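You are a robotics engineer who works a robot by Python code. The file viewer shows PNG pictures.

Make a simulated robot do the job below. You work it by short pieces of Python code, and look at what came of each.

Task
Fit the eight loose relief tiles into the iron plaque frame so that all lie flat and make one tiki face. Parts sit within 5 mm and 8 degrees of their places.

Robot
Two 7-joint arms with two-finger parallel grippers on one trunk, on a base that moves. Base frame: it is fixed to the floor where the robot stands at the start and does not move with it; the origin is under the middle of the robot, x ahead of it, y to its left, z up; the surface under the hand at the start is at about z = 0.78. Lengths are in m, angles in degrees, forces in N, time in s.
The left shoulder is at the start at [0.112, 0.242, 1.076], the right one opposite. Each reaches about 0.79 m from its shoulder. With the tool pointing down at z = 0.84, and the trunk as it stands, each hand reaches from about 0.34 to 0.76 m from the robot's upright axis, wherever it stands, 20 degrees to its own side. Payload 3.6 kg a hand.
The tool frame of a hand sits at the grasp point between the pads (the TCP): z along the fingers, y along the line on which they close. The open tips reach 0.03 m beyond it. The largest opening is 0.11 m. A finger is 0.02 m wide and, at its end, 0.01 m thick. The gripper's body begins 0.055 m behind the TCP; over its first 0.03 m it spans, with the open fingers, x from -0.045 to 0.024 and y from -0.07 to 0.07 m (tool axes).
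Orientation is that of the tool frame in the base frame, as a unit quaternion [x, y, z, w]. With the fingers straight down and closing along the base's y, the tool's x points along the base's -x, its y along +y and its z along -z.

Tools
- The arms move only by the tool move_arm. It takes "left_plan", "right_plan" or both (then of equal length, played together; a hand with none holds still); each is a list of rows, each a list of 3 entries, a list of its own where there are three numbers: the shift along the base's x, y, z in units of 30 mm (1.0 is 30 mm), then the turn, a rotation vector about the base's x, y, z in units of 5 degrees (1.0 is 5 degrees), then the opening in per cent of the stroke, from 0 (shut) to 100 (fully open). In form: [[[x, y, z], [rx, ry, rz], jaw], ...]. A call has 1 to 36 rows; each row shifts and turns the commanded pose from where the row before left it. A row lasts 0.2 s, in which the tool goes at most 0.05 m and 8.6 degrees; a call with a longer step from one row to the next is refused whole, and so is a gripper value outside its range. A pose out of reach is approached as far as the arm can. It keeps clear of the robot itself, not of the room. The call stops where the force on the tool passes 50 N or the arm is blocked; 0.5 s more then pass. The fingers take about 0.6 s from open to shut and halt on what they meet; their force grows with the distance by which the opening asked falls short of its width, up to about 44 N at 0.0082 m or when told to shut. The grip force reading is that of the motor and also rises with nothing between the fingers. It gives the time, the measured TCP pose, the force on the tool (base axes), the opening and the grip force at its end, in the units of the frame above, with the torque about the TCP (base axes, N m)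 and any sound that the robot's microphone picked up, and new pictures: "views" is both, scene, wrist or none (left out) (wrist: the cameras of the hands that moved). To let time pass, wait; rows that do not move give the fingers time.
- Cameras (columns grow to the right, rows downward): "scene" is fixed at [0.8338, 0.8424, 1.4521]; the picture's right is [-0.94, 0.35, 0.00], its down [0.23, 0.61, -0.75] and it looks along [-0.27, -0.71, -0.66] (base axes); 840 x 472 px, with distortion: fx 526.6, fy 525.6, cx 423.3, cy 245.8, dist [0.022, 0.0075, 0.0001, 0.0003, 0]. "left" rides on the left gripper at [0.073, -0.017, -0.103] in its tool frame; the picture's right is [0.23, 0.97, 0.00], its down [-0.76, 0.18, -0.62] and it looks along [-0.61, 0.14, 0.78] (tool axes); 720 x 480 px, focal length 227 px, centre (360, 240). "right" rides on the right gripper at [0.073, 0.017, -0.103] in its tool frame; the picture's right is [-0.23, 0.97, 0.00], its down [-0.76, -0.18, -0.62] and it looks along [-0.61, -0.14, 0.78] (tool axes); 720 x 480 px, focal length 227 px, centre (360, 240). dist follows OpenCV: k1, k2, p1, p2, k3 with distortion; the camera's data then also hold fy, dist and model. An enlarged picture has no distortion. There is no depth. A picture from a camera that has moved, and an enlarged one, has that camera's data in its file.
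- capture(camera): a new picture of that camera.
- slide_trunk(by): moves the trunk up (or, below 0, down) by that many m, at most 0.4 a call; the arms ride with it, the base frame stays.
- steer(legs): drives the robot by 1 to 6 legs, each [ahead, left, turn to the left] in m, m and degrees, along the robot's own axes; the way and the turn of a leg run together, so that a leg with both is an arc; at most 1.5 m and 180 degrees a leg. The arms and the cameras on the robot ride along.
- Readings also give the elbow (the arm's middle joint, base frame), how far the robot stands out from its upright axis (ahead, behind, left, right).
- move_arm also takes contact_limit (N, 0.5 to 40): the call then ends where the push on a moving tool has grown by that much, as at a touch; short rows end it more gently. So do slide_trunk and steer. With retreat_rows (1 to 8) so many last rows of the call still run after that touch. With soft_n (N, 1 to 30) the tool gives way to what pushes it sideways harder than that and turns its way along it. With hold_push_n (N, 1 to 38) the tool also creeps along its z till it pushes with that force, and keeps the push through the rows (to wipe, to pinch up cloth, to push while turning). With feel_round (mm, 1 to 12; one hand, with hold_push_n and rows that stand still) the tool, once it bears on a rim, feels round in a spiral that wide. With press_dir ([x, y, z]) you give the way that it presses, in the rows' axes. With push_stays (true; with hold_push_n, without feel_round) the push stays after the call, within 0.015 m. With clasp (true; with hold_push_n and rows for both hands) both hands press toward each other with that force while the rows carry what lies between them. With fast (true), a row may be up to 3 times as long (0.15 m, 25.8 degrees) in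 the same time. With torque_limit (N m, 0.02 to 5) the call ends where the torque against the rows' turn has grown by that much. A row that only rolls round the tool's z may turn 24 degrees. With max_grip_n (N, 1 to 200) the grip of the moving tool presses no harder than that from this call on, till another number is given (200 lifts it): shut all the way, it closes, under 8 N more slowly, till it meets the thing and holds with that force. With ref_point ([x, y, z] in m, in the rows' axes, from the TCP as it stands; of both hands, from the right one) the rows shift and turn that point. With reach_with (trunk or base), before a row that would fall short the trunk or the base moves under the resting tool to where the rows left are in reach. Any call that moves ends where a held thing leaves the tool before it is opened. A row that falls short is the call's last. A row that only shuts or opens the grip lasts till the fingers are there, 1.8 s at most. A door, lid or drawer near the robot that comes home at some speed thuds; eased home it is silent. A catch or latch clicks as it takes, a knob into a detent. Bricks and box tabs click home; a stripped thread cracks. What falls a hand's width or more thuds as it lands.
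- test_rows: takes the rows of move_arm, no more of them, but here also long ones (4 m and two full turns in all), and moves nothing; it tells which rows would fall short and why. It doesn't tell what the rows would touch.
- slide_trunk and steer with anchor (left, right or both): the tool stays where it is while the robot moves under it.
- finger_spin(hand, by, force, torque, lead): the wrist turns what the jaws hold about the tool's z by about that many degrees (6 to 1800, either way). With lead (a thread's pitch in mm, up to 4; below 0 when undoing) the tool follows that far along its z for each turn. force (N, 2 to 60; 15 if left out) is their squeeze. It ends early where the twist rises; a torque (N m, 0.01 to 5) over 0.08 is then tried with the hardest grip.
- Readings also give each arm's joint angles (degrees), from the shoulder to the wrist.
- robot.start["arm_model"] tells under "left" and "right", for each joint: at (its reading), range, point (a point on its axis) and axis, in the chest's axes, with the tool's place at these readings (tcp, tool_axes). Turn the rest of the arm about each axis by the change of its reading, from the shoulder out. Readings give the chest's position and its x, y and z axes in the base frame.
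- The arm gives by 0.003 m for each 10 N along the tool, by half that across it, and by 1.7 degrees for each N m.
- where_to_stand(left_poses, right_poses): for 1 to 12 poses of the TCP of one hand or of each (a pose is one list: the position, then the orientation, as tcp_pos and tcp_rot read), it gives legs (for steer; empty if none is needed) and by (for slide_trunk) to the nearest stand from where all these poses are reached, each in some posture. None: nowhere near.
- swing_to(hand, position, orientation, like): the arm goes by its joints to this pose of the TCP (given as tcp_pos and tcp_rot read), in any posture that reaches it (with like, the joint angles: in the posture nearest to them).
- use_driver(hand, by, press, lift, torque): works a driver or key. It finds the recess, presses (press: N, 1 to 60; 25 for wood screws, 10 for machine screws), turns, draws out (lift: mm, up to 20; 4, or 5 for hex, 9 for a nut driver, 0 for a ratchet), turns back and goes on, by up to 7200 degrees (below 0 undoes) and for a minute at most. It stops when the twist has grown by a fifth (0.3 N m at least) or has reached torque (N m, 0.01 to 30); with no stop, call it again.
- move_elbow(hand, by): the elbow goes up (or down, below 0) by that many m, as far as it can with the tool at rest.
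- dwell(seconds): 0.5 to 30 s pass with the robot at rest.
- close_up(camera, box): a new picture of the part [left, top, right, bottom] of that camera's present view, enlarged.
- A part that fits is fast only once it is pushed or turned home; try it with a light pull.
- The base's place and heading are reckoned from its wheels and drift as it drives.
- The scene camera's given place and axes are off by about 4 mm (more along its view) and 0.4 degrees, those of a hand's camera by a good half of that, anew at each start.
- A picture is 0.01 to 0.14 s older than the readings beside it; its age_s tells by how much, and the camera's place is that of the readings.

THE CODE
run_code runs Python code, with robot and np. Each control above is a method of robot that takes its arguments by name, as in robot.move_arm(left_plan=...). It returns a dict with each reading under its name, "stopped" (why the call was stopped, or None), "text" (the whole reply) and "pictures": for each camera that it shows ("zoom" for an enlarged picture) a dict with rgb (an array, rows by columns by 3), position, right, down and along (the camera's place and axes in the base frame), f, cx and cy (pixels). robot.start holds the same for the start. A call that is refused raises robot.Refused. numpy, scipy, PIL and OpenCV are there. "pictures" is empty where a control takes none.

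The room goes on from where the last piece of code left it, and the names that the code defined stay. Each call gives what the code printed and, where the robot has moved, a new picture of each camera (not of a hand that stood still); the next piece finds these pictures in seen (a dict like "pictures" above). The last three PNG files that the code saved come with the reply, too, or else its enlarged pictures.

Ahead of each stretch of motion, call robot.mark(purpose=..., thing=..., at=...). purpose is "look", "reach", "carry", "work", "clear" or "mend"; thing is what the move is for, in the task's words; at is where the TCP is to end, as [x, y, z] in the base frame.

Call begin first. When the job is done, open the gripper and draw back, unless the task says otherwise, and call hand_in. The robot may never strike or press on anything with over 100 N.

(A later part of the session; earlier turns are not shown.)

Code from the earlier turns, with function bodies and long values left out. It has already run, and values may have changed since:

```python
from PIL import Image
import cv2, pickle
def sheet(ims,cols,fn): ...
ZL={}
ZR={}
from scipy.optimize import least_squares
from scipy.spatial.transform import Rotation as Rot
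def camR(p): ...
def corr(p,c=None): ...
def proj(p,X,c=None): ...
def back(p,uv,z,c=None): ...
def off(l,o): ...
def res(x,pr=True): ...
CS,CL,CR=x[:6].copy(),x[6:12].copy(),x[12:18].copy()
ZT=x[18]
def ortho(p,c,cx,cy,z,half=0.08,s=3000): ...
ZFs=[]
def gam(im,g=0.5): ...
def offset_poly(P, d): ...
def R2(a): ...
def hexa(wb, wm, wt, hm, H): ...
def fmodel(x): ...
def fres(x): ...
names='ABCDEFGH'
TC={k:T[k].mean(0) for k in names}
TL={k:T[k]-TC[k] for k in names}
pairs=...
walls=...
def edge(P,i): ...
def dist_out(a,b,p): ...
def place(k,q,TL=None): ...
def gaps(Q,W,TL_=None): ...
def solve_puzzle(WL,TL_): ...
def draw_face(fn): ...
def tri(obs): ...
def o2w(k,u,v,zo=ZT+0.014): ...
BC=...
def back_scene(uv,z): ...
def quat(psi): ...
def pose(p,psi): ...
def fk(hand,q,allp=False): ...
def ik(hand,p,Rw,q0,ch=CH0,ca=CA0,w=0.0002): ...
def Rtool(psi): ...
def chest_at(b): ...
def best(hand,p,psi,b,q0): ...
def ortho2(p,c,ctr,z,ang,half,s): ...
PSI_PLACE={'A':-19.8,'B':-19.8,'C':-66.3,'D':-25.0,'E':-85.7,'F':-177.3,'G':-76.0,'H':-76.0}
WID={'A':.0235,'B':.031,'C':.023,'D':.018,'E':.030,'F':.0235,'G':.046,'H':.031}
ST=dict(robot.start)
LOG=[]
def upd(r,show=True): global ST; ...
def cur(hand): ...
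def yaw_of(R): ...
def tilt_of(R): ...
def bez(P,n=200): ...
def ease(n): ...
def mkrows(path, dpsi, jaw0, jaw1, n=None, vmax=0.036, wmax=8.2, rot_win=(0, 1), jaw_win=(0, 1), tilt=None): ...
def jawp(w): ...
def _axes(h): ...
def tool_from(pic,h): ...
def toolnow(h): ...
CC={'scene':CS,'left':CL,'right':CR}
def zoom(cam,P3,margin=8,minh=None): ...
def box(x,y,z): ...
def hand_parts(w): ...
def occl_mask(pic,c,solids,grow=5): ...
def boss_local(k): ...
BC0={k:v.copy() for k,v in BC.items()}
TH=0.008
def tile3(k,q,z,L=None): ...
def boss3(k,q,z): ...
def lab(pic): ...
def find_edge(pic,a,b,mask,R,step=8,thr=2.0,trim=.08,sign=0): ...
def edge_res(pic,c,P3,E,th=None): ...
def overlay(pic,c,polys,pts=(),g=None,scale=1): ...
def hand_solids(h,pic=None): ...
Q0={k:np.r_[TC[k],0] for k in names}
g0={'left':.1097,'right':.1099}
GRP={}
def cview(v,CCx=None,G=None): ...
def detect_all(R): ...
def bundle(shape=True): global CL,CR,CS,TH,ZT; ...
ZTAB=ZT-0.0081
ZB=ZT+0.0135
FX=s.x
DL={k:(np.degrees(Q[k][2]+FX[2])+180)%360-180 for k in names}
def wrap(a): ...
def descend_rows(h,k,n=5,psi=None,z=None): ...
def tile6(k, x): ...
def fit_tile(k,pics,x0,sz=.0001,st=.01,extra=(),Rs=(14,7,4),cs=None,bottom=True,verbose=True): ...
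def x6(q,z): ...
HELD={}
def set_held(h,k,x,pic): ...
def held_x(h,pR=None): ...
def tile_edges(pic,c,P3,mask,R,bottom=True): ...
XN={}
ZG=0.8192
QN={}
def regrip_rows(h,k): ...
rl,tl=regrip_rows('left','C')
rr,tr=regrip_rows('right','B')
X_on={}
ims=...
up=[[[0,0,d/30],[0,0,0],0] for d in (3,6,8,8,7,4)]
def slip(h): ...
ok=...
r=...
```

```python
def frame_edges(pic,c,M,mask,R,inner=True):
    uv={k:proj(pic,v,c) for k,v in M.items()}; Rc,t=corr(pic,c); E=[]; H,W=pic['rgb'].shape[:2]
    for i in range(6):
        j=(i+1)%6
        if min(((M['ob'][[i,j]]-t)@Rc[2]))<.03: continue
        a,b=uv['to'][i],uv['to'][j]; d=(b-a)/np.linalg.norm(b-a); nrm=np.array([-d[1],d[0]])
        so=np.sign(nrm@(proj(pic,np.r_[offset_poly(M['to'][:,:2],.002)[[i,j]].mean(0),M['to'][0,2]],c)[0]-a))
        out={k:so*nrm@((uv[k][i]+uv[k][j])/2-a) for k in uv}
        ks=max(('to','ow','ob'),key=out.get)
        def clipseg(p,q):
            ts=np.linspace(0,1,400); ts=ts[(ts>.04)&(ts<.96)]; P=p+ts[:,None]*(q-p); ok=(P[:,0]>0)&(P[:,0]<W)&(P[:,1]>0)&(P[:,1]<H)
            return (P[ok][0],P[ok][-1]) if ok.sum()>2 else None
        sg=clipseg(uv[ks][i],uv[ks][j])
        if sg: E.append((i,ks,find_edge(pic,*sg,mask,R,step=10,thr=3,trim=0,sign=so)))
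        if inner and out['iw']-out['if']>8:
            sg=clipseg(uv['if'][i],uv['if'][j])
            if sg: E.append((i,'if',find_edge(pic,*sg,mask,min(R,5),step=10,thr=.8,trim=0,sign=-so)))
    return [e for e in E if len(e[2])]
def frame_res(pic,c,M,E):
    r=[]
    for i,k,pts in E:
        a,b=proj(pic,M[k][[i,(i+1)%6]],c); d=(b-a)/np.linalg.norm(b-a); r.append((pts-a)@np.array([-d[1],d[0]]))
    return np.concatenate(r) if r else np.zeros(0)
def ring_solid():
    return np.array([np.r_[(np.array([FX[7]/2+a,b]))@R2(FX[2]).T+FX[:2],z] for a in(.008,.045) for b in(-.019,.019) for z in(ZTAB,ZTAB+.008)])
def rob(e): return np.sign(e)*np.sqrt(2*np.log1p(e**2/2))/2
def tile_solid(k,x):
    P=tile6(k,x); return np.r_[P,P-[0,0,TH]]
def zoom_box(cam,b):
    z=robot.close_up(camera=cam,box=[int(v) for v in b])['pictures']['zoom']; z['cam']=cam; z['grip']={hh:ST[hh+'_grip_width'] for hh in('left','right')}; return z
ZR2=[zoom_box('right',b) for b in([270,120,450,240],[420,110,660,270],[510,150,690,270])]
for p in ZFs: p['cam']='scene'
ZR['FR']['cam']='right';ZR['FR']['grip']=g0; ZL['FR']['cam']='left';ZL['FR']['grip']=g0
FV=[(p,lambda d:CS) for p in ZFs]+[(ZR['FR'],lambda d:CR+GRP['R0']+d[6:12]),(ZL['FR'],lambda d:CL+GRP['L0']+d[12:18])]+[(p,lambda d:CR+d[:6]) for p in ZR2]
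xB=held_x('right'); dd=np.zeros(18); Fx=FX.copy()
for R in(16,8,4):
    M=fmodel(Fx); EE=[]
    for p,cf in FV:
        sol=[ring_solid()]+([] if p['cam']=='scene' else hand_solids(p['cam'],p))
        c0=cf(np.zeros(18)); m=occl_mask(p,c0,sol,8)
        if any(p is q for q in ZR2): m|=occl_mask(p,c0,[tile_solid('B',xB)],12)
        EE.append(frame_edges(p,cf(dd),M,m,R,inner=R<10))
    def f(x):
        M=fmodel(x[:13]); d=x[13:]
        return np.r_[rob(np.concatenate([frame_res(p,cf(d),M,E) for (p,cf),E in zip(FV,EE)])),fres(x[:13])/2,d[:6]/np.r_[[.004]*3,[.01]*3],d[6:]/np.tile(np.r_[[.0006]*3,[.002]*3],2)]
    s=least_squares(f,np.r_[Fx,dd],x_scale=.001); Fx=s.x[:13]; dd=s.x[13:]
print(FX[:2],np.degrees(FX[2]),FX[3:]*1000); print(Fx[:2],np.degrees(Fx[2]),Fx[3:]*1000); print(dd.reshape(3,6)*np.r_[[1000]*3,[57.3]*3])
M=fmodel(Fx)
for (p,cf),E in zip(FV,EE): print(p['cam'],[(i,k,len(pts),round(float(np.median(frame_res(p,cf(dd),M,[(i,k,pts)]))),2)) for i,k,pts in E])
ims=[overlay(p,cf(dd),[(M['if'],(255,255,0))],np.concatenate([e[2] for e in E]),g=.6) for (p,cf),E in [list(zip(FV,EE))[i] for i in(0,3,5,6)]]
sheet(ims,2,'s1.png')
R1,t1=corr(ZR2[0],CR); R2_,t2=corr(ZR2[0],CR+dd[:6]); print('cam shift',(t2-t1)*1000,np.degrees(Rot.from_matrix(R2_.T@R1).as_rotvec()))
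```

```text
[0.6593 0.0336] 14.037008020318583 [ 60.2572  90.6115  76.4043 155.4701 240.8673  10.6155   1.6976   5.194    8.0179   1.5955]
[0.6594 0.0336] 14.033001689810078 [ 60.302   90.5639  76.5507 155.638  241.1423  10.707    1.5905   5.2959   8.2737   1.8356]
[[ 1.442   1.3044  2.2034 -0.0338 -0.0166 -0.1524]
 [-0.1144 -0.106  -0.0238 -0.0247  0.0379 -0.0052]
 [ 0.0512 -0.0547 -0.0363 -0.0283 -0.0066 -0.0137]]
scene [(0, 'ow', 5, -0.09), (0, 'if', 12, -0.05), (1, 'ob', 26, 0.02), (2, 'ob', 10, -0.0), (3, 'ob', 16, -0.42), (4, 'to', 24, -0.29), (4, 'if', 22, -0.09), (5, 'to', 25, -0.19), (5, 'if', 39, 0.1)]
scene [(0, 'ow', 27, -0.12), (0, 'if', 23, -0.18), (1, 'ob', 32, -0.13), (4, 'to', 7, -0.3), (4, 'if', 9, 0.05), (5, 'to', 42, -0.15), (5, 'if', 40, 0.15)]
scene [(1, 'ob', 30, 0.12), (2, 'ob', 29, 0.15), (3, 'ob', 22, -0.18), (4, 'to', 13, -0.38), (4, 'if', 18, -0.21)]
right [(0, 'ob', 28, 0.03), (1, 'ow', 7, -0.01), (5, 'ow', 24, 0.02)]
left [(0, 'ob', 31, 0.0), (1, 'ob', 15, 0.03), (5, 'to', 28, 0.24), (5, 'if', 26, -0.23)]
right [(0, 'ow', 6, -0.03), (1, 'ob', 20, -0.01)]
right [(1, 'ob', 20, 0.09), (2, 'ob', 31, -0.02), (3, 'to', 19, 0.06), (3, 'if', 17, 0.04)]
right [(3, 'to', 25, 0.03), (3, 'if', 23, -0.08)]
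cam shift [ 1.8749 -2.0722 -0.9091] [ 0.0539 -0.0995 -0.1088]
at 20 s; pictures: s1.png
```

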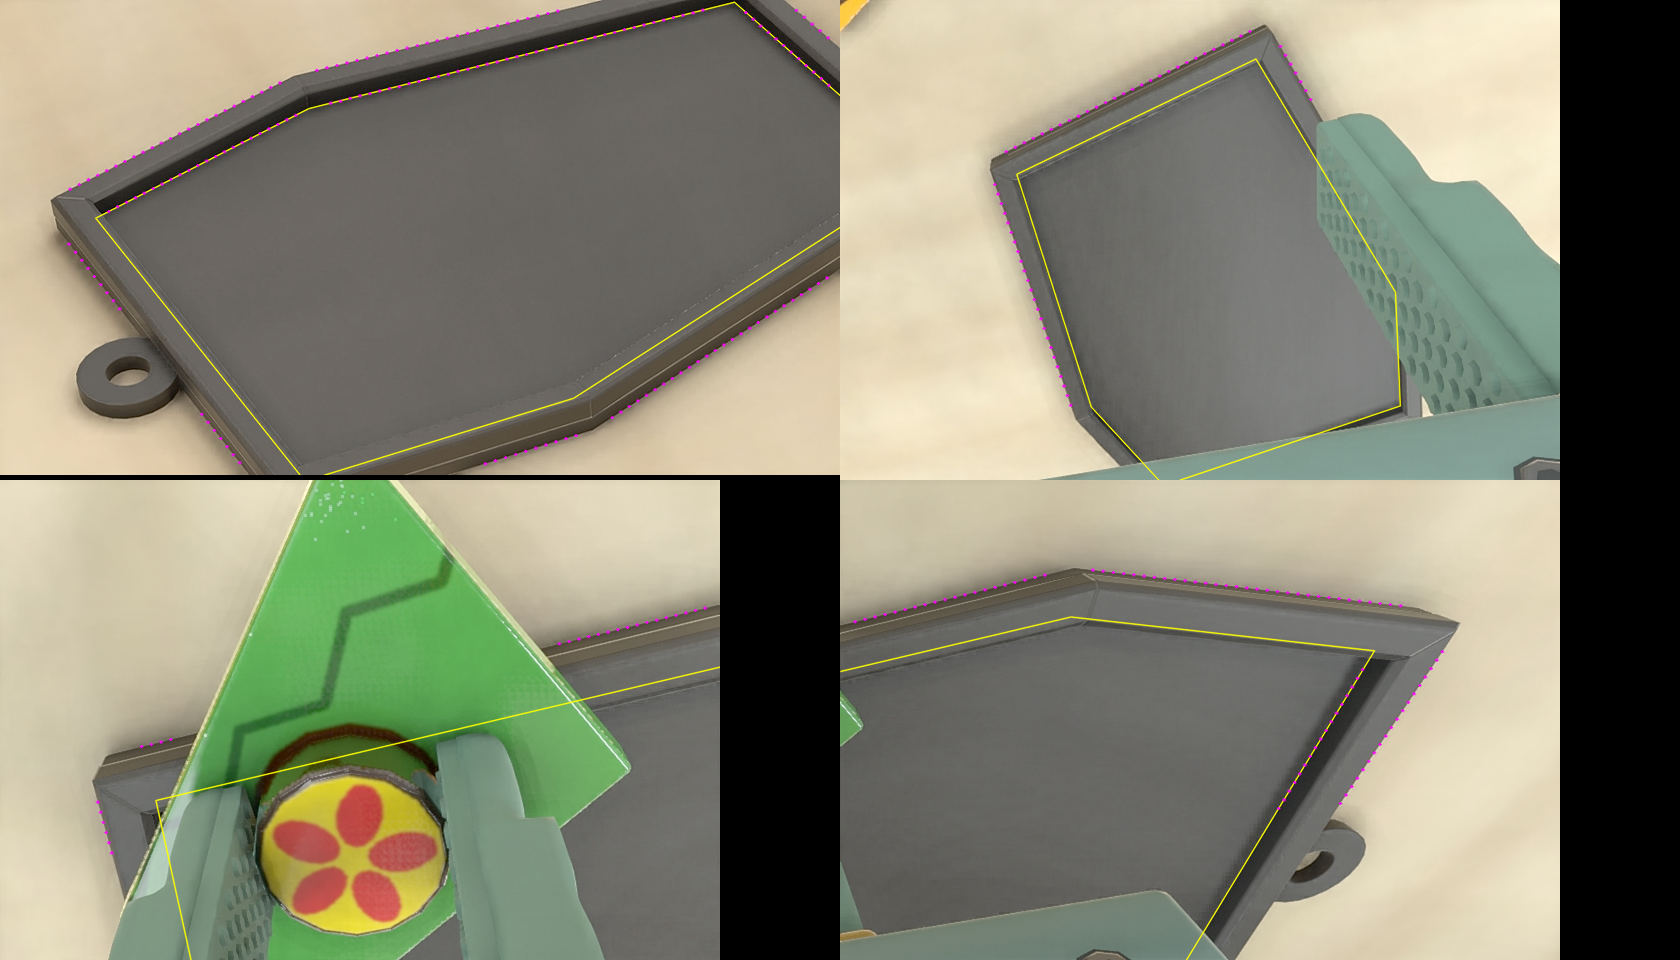

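```python
FX=Fx.copy(); FM=fmodel(FX); WL=hexa(*FX[3:8]); ZIN=ZTAB+FX[10]+.0081
Q,s=solve_puzzle(WL,TL); print(s.x[-2:]*1000,ZIN)
Qb,s=solve_puzzle(offset_poly(WL,.00025),TL)
def goal(k,Qs=None):
    q=(Qs or Qb)[k]; return np.r_[R2(FX[2])@q[:2]+FX[:2],q[2]+FX[2]]
STATIC={k:x6(Q0[k],ZT) for k in 'ADEFGH'}; PLACED=[]
DRIFT=np.array([0.0019,-0.0021,np.radians(-.11)]); DC=np.array([.55,.15])  # true = reckoned turned about DC, plus shift
def drift_c(pic,h):
    R,t=corr(pic,CC[h]); Rz=Rot.from_euler('z',DRIFT[2]).as_matrix()
    t2=Rz@(t-np.r_[DC,0])+np.r_[DC+DRIFT[:2],0]; R2w=R@Rz.T; R0,t0=corr(pic)
    return np.r_[R0@(t2-t0),Rot.from_matrix(R2w@R0.T).as_rotvec()]
def true_tool(pic,h,c):
    # tool pose that goes with camera correction c
    p,Rt=tool_from(pic,h); Ra,ta=corr(pic,CC[h]); Rb,tb=corr(pic,c); W=Rb.T@Ra
    return W@(p-ta)+tb,Rot.from_matrix(W)*Rt
def zoomc(cam,P3,c,margin=8):
    old=CC[cam]; CC[cam]=c
    try: return zoom(cam,P3,margin)
    finally: CC[cam]=old
def visible(base,h,c,P3,frac=.6):
    R,t=corr(base,c)
    if ((P3-t)@R[2]).min()<.04: return False
    uv=proj(base,P3,c); m=occl_mask(base,c,hand_solids(h,base)[:1],0); ok=[(0<u<720 and 0<v<480 and not m[int(v),int(u)]) for u,v in uv]
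    return np.mean(ok)>=frac
def measure(h,use=None,scene=True,show=True,Rs=(22,10,5,4),fn='s1.png',sp=.002):
    base=robot.capture(camera=h)['pictures'][h]; base['grip']={hh:ST[hh+'_grip_width'] for hh in('left','right')}; base['cam']=h
    c0=drift_c(base,h); held=HELD.get(h); k=held['k'] if held else None
    fpics=[]; M=FM
    for i in range(6):
        a,b=M['to'][i],M['to'][(i+1)%6]; P=a+np.linspace(0,1,12)[:,None]*(b-a); P=np.array([p for p in P if visible(base,h,c0,p[None],1)])
        if len(P)>=3 and np.ptp(proj(base,P,c0),axis=0).max()>25: fpics.append((i,zoomc(h,P,c0,14)))
    use=[j for j in (use if use is not None else STATIC) if j!=k and visible(base,h,c0,tile6(j,STATIC[j]))]
    spics=[(j,zoomc(h,tile6(j,STATIC[j]),c0,12)) for j in use]
    hs0=hand_solids(h,base)
    if k:
        xh=held_x(h,true_tool(base,h,c0)); zt=zoomc(h,tile6(k,xh),c0,10); zs=zoom('scene',tile6(k,xh)) if scene else None
        dt=np.zeros(6)
    d=np.zeros(6); o='left' if h=='right' else 'right'
    other=[S+np.r_[DRIFT[:2],0] for S in hand_solids(o)]
    def hx(d,dt): return held_x(h,true_tool(base,h,c0+d))+dt
    for R in Rs:
        c=c0+d; hand=occl=None
        def mask(p,skip=None,cam_c=None):
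            cc=c if cam_c is None else cam_c; sol=[ring_solid()]+other+[boss3(j,STATIC[j][:3],STATIC[j][3]) for j in STATIC if j!=k and(skip!=k or k is None or STATIC[j][3]+.014>hx(d,dt)[3])]
            if k: x=hx(d,dt); sol+=[boss3(k,x[:3],x[3])]+([tile_solid(k,x)] if skip!=k else [])
            m=occl_mask(p,cc,sol,7)
            if cam_c is None: m|=occl_mask(p,CC[h],hs0,6)
            else:
                pt,Rt=true_tool(base,h,c); m|=occl_mask(p,cc,[Rt.apply(S)+pt for S in hand_parts(base['grip'][h])],4)
            return m
        EF=[(p,[e for e in frame_edges(p,c,M,mask(p,'frame'),R,inner=R<8 and len(PLACED)<2) if e[0]==i]) for i,p in fpics]
        ES=[(j,p,[e for e in tile_edges(p,c,tile6(j,STATIC[j]),mask(p,j),R if j not in PLACED else min(R,6),bottom=j not in PLACED) if j not in PLACED or R<8]) for j,p in spics]
        if k:
            x=hx(d,dt); ET=tile_edges(zt,c,tile6(k,x),mask(zt,k),min(R,8)); EC=tile_edges(zs,CS,tile6(k,x),mask(zs,k,CS),min(R,6)) if scene and R<8 else []
        def f(v,parts=False):
            c=c0+v[:6]; r=[np.concatenate([frame_res(p,c,M,E) for p,E in EF]+[np.zeros(0)]),np.concatenate([edge_res(p,c,tile6(j,STATIC[j]),E)*.6 for j,p,E in ES]+[np.zeros(0)])]
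            pr=[v[:6]/np.r_[[sp]*3,[np.radians(.3)]*3]]
            if k:
                x=hx(v[:6],v[6:]); r+=[edge_res(zt,c,tile6(k,x),ET),edge_res(zs,CS,tile6(k,x),EC) if EC else np.zeros(0)]
                pr+=[v[6:]/np.r_[.0005,.0005,np.radians(1),.0005,np.radians(.4),np.radians(.4)]]
            return r if parts else np.r_[rob(np.concatenate(r)),np.concatenate(pr)]
        s=least_squares(f,np.r_[d,dt] if k else d,x_scale=.001); d=s.x[:6]
        if k: dt=s.x[6:]
    c=c0+d; pt,Rt=true_tool(base,h,c); p0,R0=true_tool(base,h,c0); out=dict(p=pt,R=Rt,c=c,base=base,pr=tool_from(base,h))
    print(h,'tool',pt,'yaw %.2f'%yaw_of(Rt),'tilt',tilt_of(Rt)[:2].round(2),'| vs reckoned+drift mm',((pt-p0)*1000).round(2),'%.2f'%wrap(yaw_of(Rt)-yaw_of(R0)),'n/med',[(len(e),round(float(np.median(np.abs(e))),2)) for e in f(s.x,True) if len(e)],use)
    if k:
        x=hx(d,dt); out['x']=x; print(' in hand moved',(dt[[0,1,3]]*1000).round(2),np.degrees(dt[[2,4,5]]).round(2))
        Rw=Rot.from_rotvec([x[4],x[5],0])*Rot.from_euler('z',x[2]); HELD[h]=dict(k=k,p=Rt.inv().apply(x[[0,1,3]]-pt),R=Rt.inv()*Rw)
        g=goal(k); print(' tile',k,'off goal mm',((x[:2]-g[:2])*1000).round(2),'yaw %.2f'%wrap(np.degrees(x[2]-g[2])),'above seat %.2f'%((x[3]-ZIN)*1000),'tilt',np.degrees(x[4:]).round(2))
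    if show:
        ims=[]
        pts=lambda E:np.concatenate([e[2] for e in E]) if E else ()
        if k:
            ims.append(overlay(zt,c,[(tile6(k,x),(0,0,255)),(M['ti'],(255,255,0))]+[(tile6(j,STATIC[j]),(0,255,255)) for j in PLACED],pts(ET),g=.7))
            if scene: ims.append(overlay(zs,CS,[(tile6(k,x),(0,0,255))],pts(EC),g=.7))
        rest=sorted([(len(pts(E)),n,overlay(p,c,[(M['ti'],(255,255,0))],pts(E),g=.6)) for n,(p,E) in enumerate(EF)]+[(len(pts(E)),10+n,overlay(p,c,[(tile6(j,STATIC[j]),(0,0,255))],pts(E),g=.7)) for n,(j,p,E) in enumerate(ES)],key=lambda a:-a[0])
        ims+=[a[2] for a in rest]
        if ims: sheet(ims[:4],2,fn)
    return out
def tool_goal(h,q,ztop,psi_near):
    # tool pose (upright) that puts the held tile at q with its top at ztop
    H=HELD[h]; Mx=(Rot.from_quat(quat(0))*H['R']).as_matrix(); psi=np.degrees(q[2]-np.arctan2(Mx[1,0],Mx[0,0])); psi=psi_near+wrap(psi-psi_near)
    return np.r_[q[:2],ztop]-Rot.from_quat(quat(psi)).apply(H['p']),psi
m=measure('right')
HOV=.0125
pg,psi=tool_goal('right',goal('B'),ZIN+HOV,PSI_PLACE['B']); print(pg,psi)
p=m['p']; rows=mkrows(bez([p,p+[.06,-.02,.005],pg+[-.01,.005,.03],pg]),wrap(psi-yaw_of(m['R'])),0,0,vmax=.03,rot_win=(0,.9))
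t=robot.test_rows(right_plan=rows)['text']; print(len(rows),t)
if t.startswith('every'):
    robot.mark(purpose='carry',thing='green crown tile with the flower',at=(pg-[0,0,HOV]).tolist())
    r=upd(robot.move_arm(right_plan=rows)); m=measure('right')
```

```text
[1.9868 1.1405] 0.7934049170984733
right tool [0.5686 0.094  0.8621] yaw -65.96 tilt [0.05 0.02] | vs reckoned+drift mm [ 0.52  0.4  -0.62] -0.08 n/med [(163, 0.11), (78, 0.34), (34, 0.74)] []
 in hand moved [0.12 0.06 0.14] [ 0.37 -0.21  0.01]
 tile B off goal mm [-184.72   77.14] yaw -45.88 above seat 37.43 tilt [-0.2  0.1]
[0.7576 0.0216 0.8372] -20.080874668966533
10 every row is in reach
clock: 22.8
left_tcp_pos: [0.5376, 0.3029, 0.8612]
left_tcp_rot: [0.65, 0.76, -0.002, 0.002]
left_ft_force: [0.2, -0.3, -0.8]
left_wrist_torque: [0.0, -0.01, 0.03]
left_grip_width: 0.0225
left_grip_force: 44.4
left_joint angles: [96.6, 70.2, -85.2, 133.0, 120.5, -108.5, 16.4]
left_elbow: [0.3797, 0.5462, 1.0584]
right_tcp_pos: [0.7553, 0.024, 0.8353]
right_tcp_rot: [0.175, 0.985, -0.003, 0.0]
right_ft_force: [0.1, -0.1, -1.1]
right_wrist_torque: [0.02, -0.02, -0.01]
right_grip_width: 0.0305
right_grip_force: 43.7
right_joint angles: [109.3, -2.7, -110.9, 51.5, -100.5, 91.3, -135.6]
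right_elbow: [0.5561, -0.1795, 1.0904]
right joints allow a turn about the tool's z of: [310.0, -30.0]
trunk travel left (down, up): [-0.192, 0.571]
robot x, y, heading: [0.1342, 0.0182, 0.2]
stands out: [0.676, 0.291, 0.59, 0.3]
chest position: [0.2292, 0.0192, 1.0787]
chest axes: [[0.9652, 0.0011, -0.2616], [-0.0012, 1.0, -0.0002], [0.2616, 0.0005, 0.9652]]
right tool [0.7569 0.0218 0.8356] yaw -20.28 tilt [-0.5   0.15] | vs reckoned+drift mm [0.02 1.49 0.55] -0.11 n/med [(301, 0.44), (85, 0.6), (91, 0.5)] []
 in hand moved [-0.37 -0.11  0.83] [-0.11  0.32  0.07]
 tile B off goal mm [-1.18 -0.15] yaw -0.31 above seat 11.73 tilt [-0.4   0.09]
at 23 s; pictures: scene, right, s1.png
```

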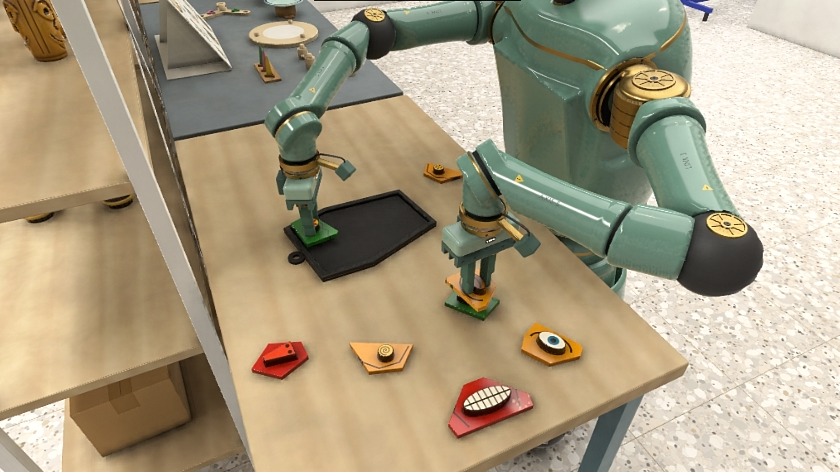

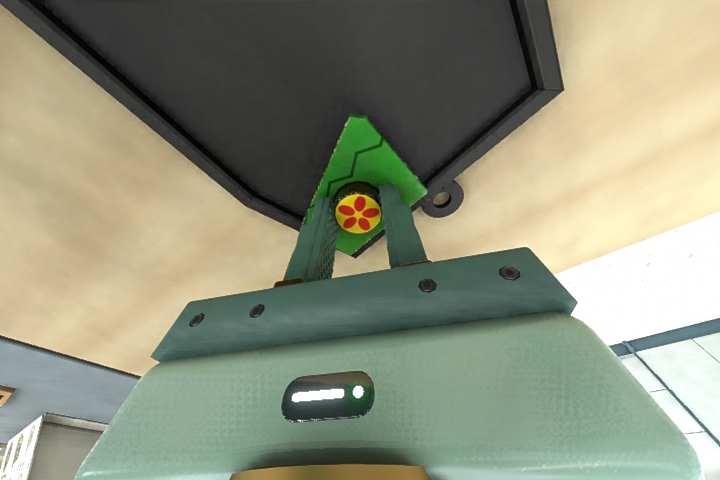

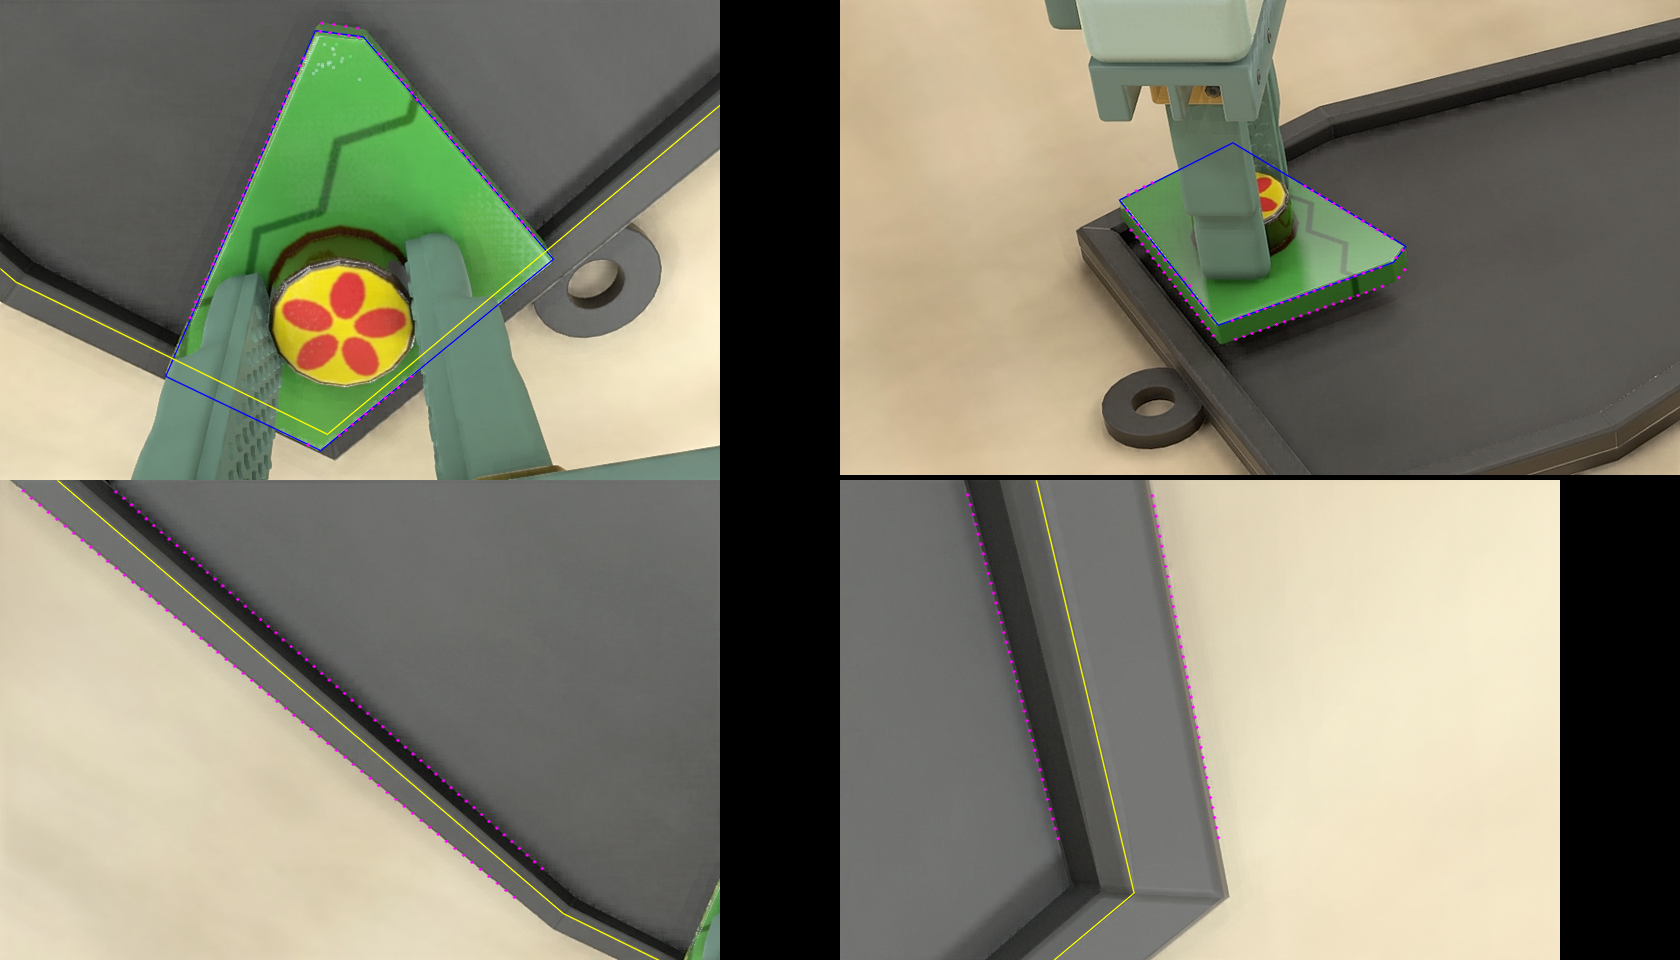

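```python
def seat_rows(h,m,q=None,press=.0003,level=True,fr=(.12,.25,.28,.2,.1,.05),dz=None):
    k=HELD[h]['k']; x=m['x']; g=goal(k) if q is None else q
    dR=Rot.from_euler('z',np.radians(wrap(np.degrees(g[2]-x[2]))))*(Rot.from_rotvec([x[4],x[5],0]).inv() if level else Rot.identity())
    X=x[[0,1,3]]; newp=np.r_[g[:2],ZIN-press if dz is None else x[3]+dz]-dR.apply(X-m['p']); d=newp-m['p']; rv=np.degrees(dR.as_rotvec())
    lat=np.zeros(len(fr)); lat[:2]=(.75,.25)
    return [[[d[0]*l/.03,d[1]*l/.03,d[2]*f/.03],(rv*l/5).tolist(),0] for f,l in zip(fr,lat)]
def brief(r,hs=('left','right')):
    print('t',r['clock'],r['stopped'],[(h,r[h+'_grip_width'],r[h+'_grip_force'],r[h+'_ft_force'],r[h+'_wrist_torque']) for h in hs],[l for l in r['text'].split('\n') if 'sound' in l or 'short' in l or 'heard' in l])
rows=seat_rows('right',m); print(np.array([r_[0]+r_[1] for r_ in rows]))
r=upd(robot.move_arm(right_plan=rows,contact_limit=6),False); brief(r,['right'])
m=measure('right')
```

```text
[[ 0.0287 -0.0006 -0.0481  0.0607 -0.0137  0.0459]
 [ 0.0096 -0.0002 -0.1003  0.0202 -0.0046  0.0153]
 [ 0.     -0.     -0.1123  0.     -0.      0.    ]
 [ 0.     -0.     -0.0802  0.     -0.      0.    ]
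 [ 0.     -0.     -0.0401  0.     -0.      0.    ]
 [ 0.     -0.     -0.0201  0.     -0.      0.    ]]
t 24.2 None [('right', 0.0305, 43.5, [0.5, 0.4, -1.5], [-0.06, 0.0, 0.03])] []
right tool [0.7576 0.0224 0.8252] yaw -19.70 tilt [-0.19 -0.11] | vs reckoned+drift mm [0.23 0.85 0.67] -0.11 n/med [(312, 0.46), (86, 0.45), (92, 0.83)] []
 in hand moved [-0.01  0.09  0.25] [-0.08  0.24  0.04]
 tile B off goal mm [-0.35  0.59] yaw 0.19 above seat 1.53 tilt [ 0.14 -0.12]
at 24 s; pictures: scene, right, s1.png
```

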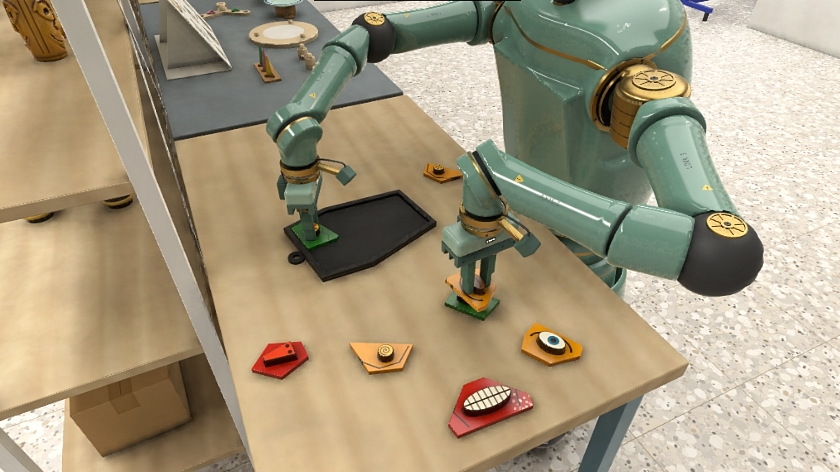

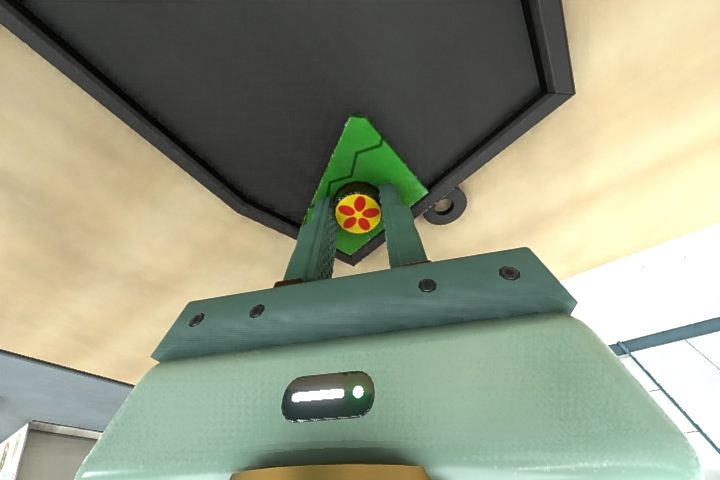

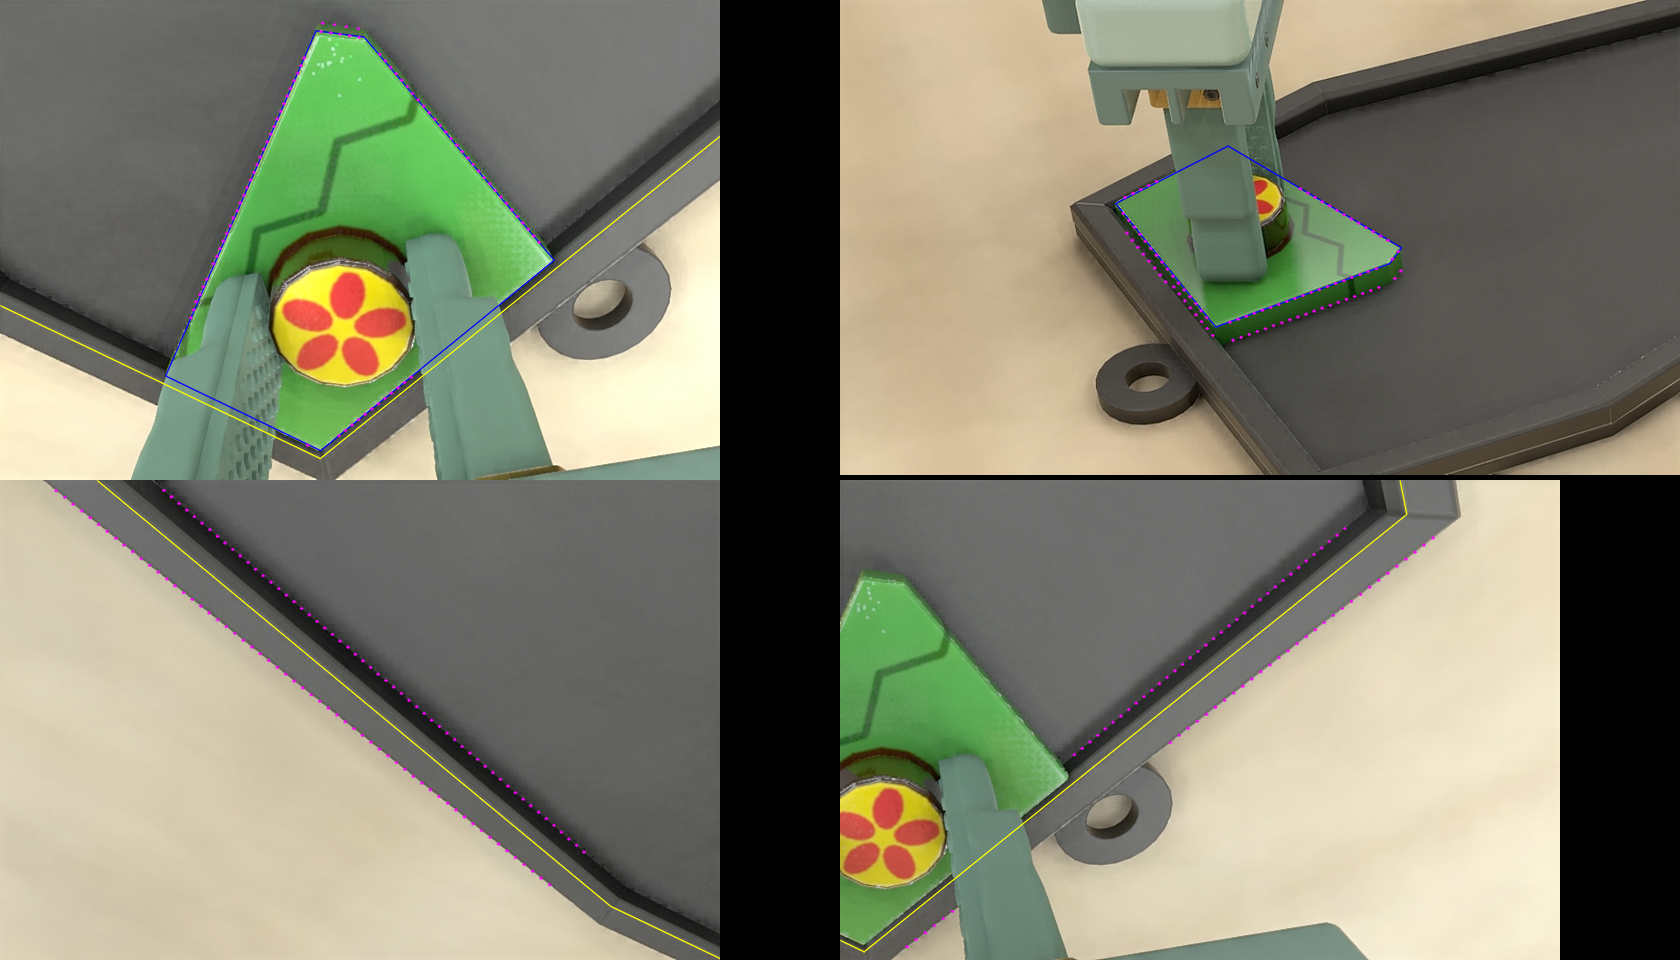

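```python
_te=tile_edges
ADJ={}
for (k,i),(l,j) in pairs: ADJ[k,i]=l; ADJ[l,j]=k
for (k,i),j in walls: ADJ[k,i]='wall'
ADJ['C',4]='wall'
def tile_edges(pic,c,P3,mask,R,bottom=True):
    E=_te(pic,c,P3,mask,R,True); ctr=P3.mean(0)
    for k in names:
        if len(TL[k])==len(P3) and np.linalg.norm(ctr[:2]-goal(k)[:2])<.008 and ctr[2]<ZIN+.0085:
            return [e for e in E if e[1]==0 or (ADJ[k,e[0]]!='wall' and ADJ[k,e[0]] not in PLACED and ADJ[k,e[0]] not in [H['k'] for H in HELD.values()])]
    return E
m=measure('right',show=False)
rows=seat_rows('right',m,press=.0008,fr=(.4,.4,.2))
r=upd(robot.move_arm(right_plan=rows,contact_limit=6),False); brief(r,['right'])
m=measure('right')
```

```text
right tool [0.7576 0.0225 0.8252] yaw -19.71 tilt [-0.26 -0.08] | vs reckoned+drift mm [0.28 0.97 0.66] -0.12 n/med [(309, 0.47), (86, 0.46), (76, 0.7)] []
 in hand moved [-0.02  0.01  0.11] [-0.08  0.06  0.02]
 tile B off goal mm [-0.34  0.68] yaw 0.10 above seat 1.62 tilt [ 0.14 -0.08]
t 25.4 stopped in row 3 (right hand): the force on the tool changed by as much as was asked; the commanded pose now lies on the row's line, as far along as the tool got [('right', 0.0305, 43.6, [0.4, 0.2, 0.9], [-0.03, 0.04, 0.01])] []
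right tool [0.7584 0.0223 0.8251] yaw -19.79 tilt [-0.22  0.  ] | vs reckoned+drift mm [1.23 1.47 0.62] -0.11 n/med [(308, 0.43), (86, 0.46), (76, 0.68)] []
 in hand moved [-0.01  0.   -0.  ] [ 0.01  0.01 -0.  ]
 tile B off goal mm [0.37 0.52] yaw 0.04 above seat 1.58 tilt [0.18 0.  ]
at 25 s; pictures: scene, s1.png
```

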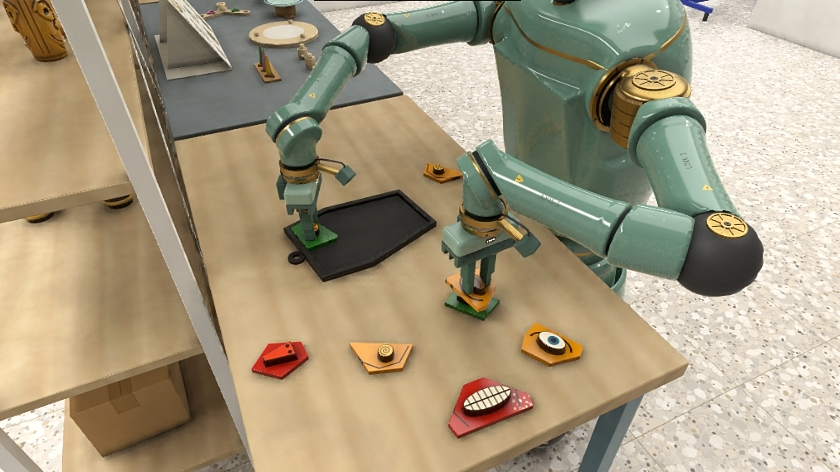

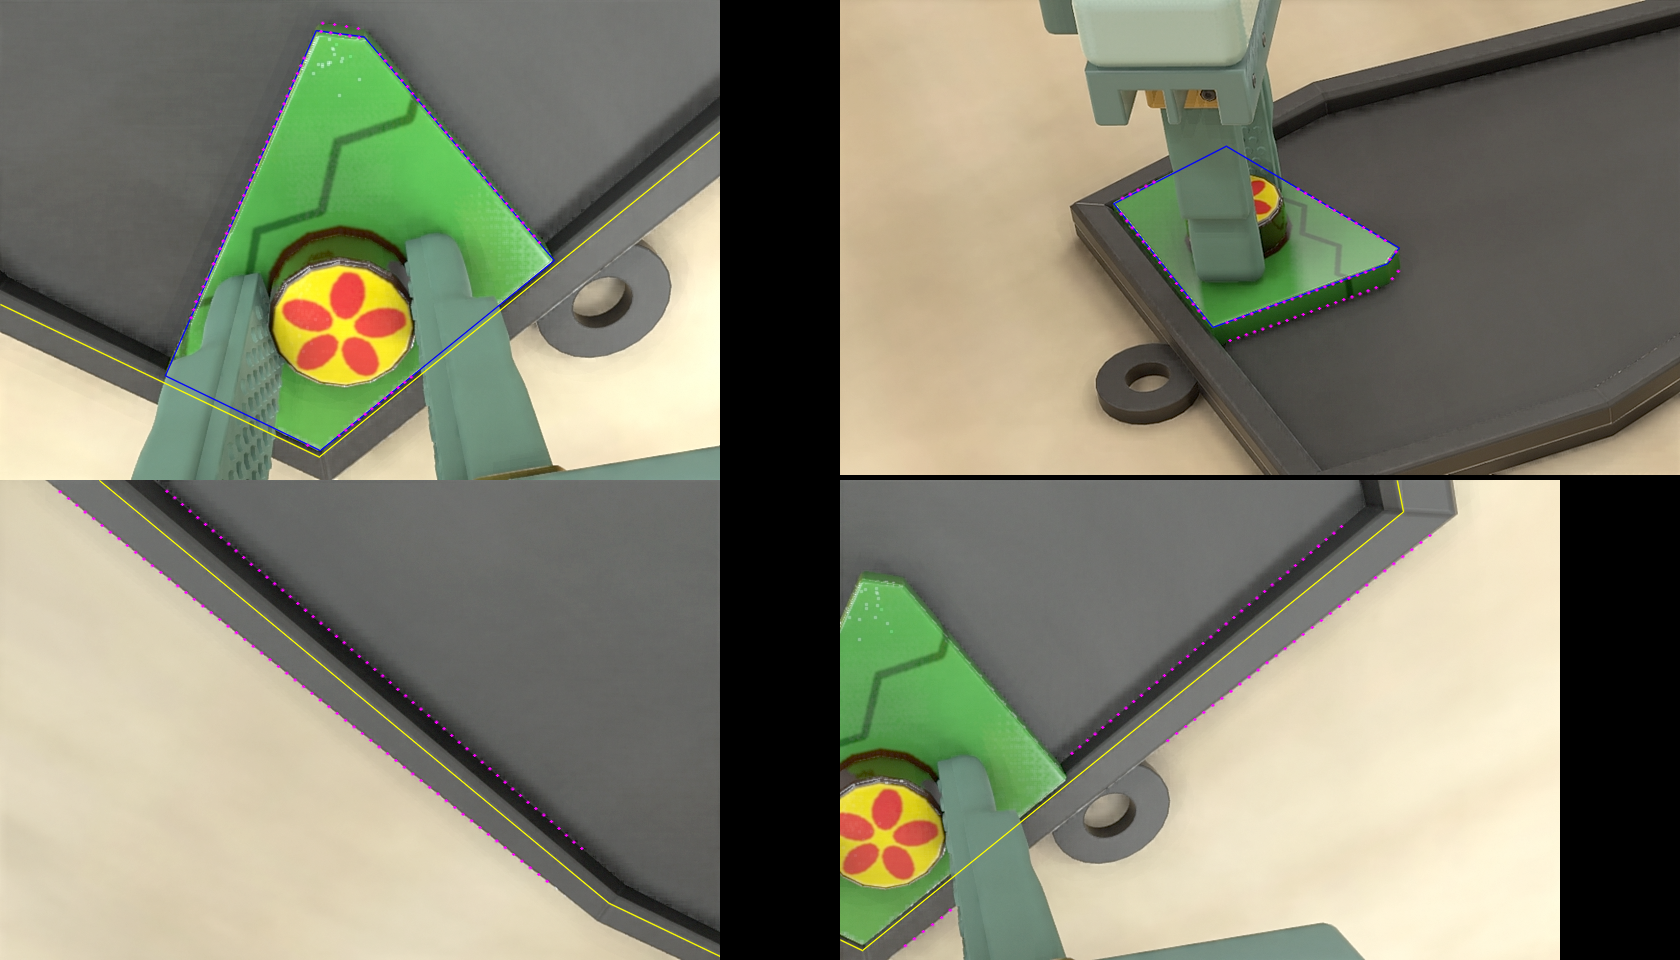

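```python
c=m['c']; base=m['base']
ZR3=[zoom_box('right',b) for b in([20,0,200,120],[150,100,330,220],[420,0,600,120],[390,70,570,190],[280,170,430,270])]
zt=zoomc('right',tile6('B',m['x']),c,10); zs=zoom('scene',tile6('B',m['x']))
hs=hand_solids('right',base)
for p in ZR3:
    mk=occl_mask(p,CR,hs,6)|occl_mask(p,c,[ring_solid(),tile_solid('B',m['x'])],8)
    E=frame_edges(p,c,FM,mk,5); p['E']=E
    print([(i,k,len(pts),round(float(np.median(frame_res(p,c,FM,[(i,k,pts)]))),2)) for i,k,pts in E],p['f'])
ims=[]
for p in (ZR3[2],ZR3[1]):
    ims.append(overlay(p,c,[(FM[k],col) for k,col in(('if',(255,255,0)),('iw',(255,0,0)),('ti',(0,255,0)),('to',(0,255,255)),('ow',(255,0,255)))],g=.5)); ims.append(gam(p['rgb'],.5))
sheet(ims,2,'s1.png')
Image.fromarray(cv2.resize(gam(zs['rgb'],.55)[110:410,190:610],None,fx=4,fy=4,interpolation=cv2.INTER_CUBIC)).save('s2.png')
```

```text
[(5, 'to', 48, -0.57), (5, 'if', 58, -0.04)] 907.5
[(4, 'to', 3, -0.15), (4, 'if', 16, 0.76), (5, 'to', 33, 0.03), (5, 'if', 41, 0.47)] 907.5
[(2, 'ow', 30, -0.49), (2, 'if', 31, 0.77), (3, 'ow', 11, -0.03), (3, 'if', 13, 0.27)] 907.5
[(2, 'if', 2, 1.27), (3, 'ow', 53, -0.31), (3, 'if', 55, -0.48)] 907.5
[(3, 'ow', 13, -1.8), (3, 'if', 1, -0.9), (4, 'to', 3, 0.27), (4, 'if', 6, 1.07)] 1089.0
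at 25 s; pictures: s1.png, s2.png
```

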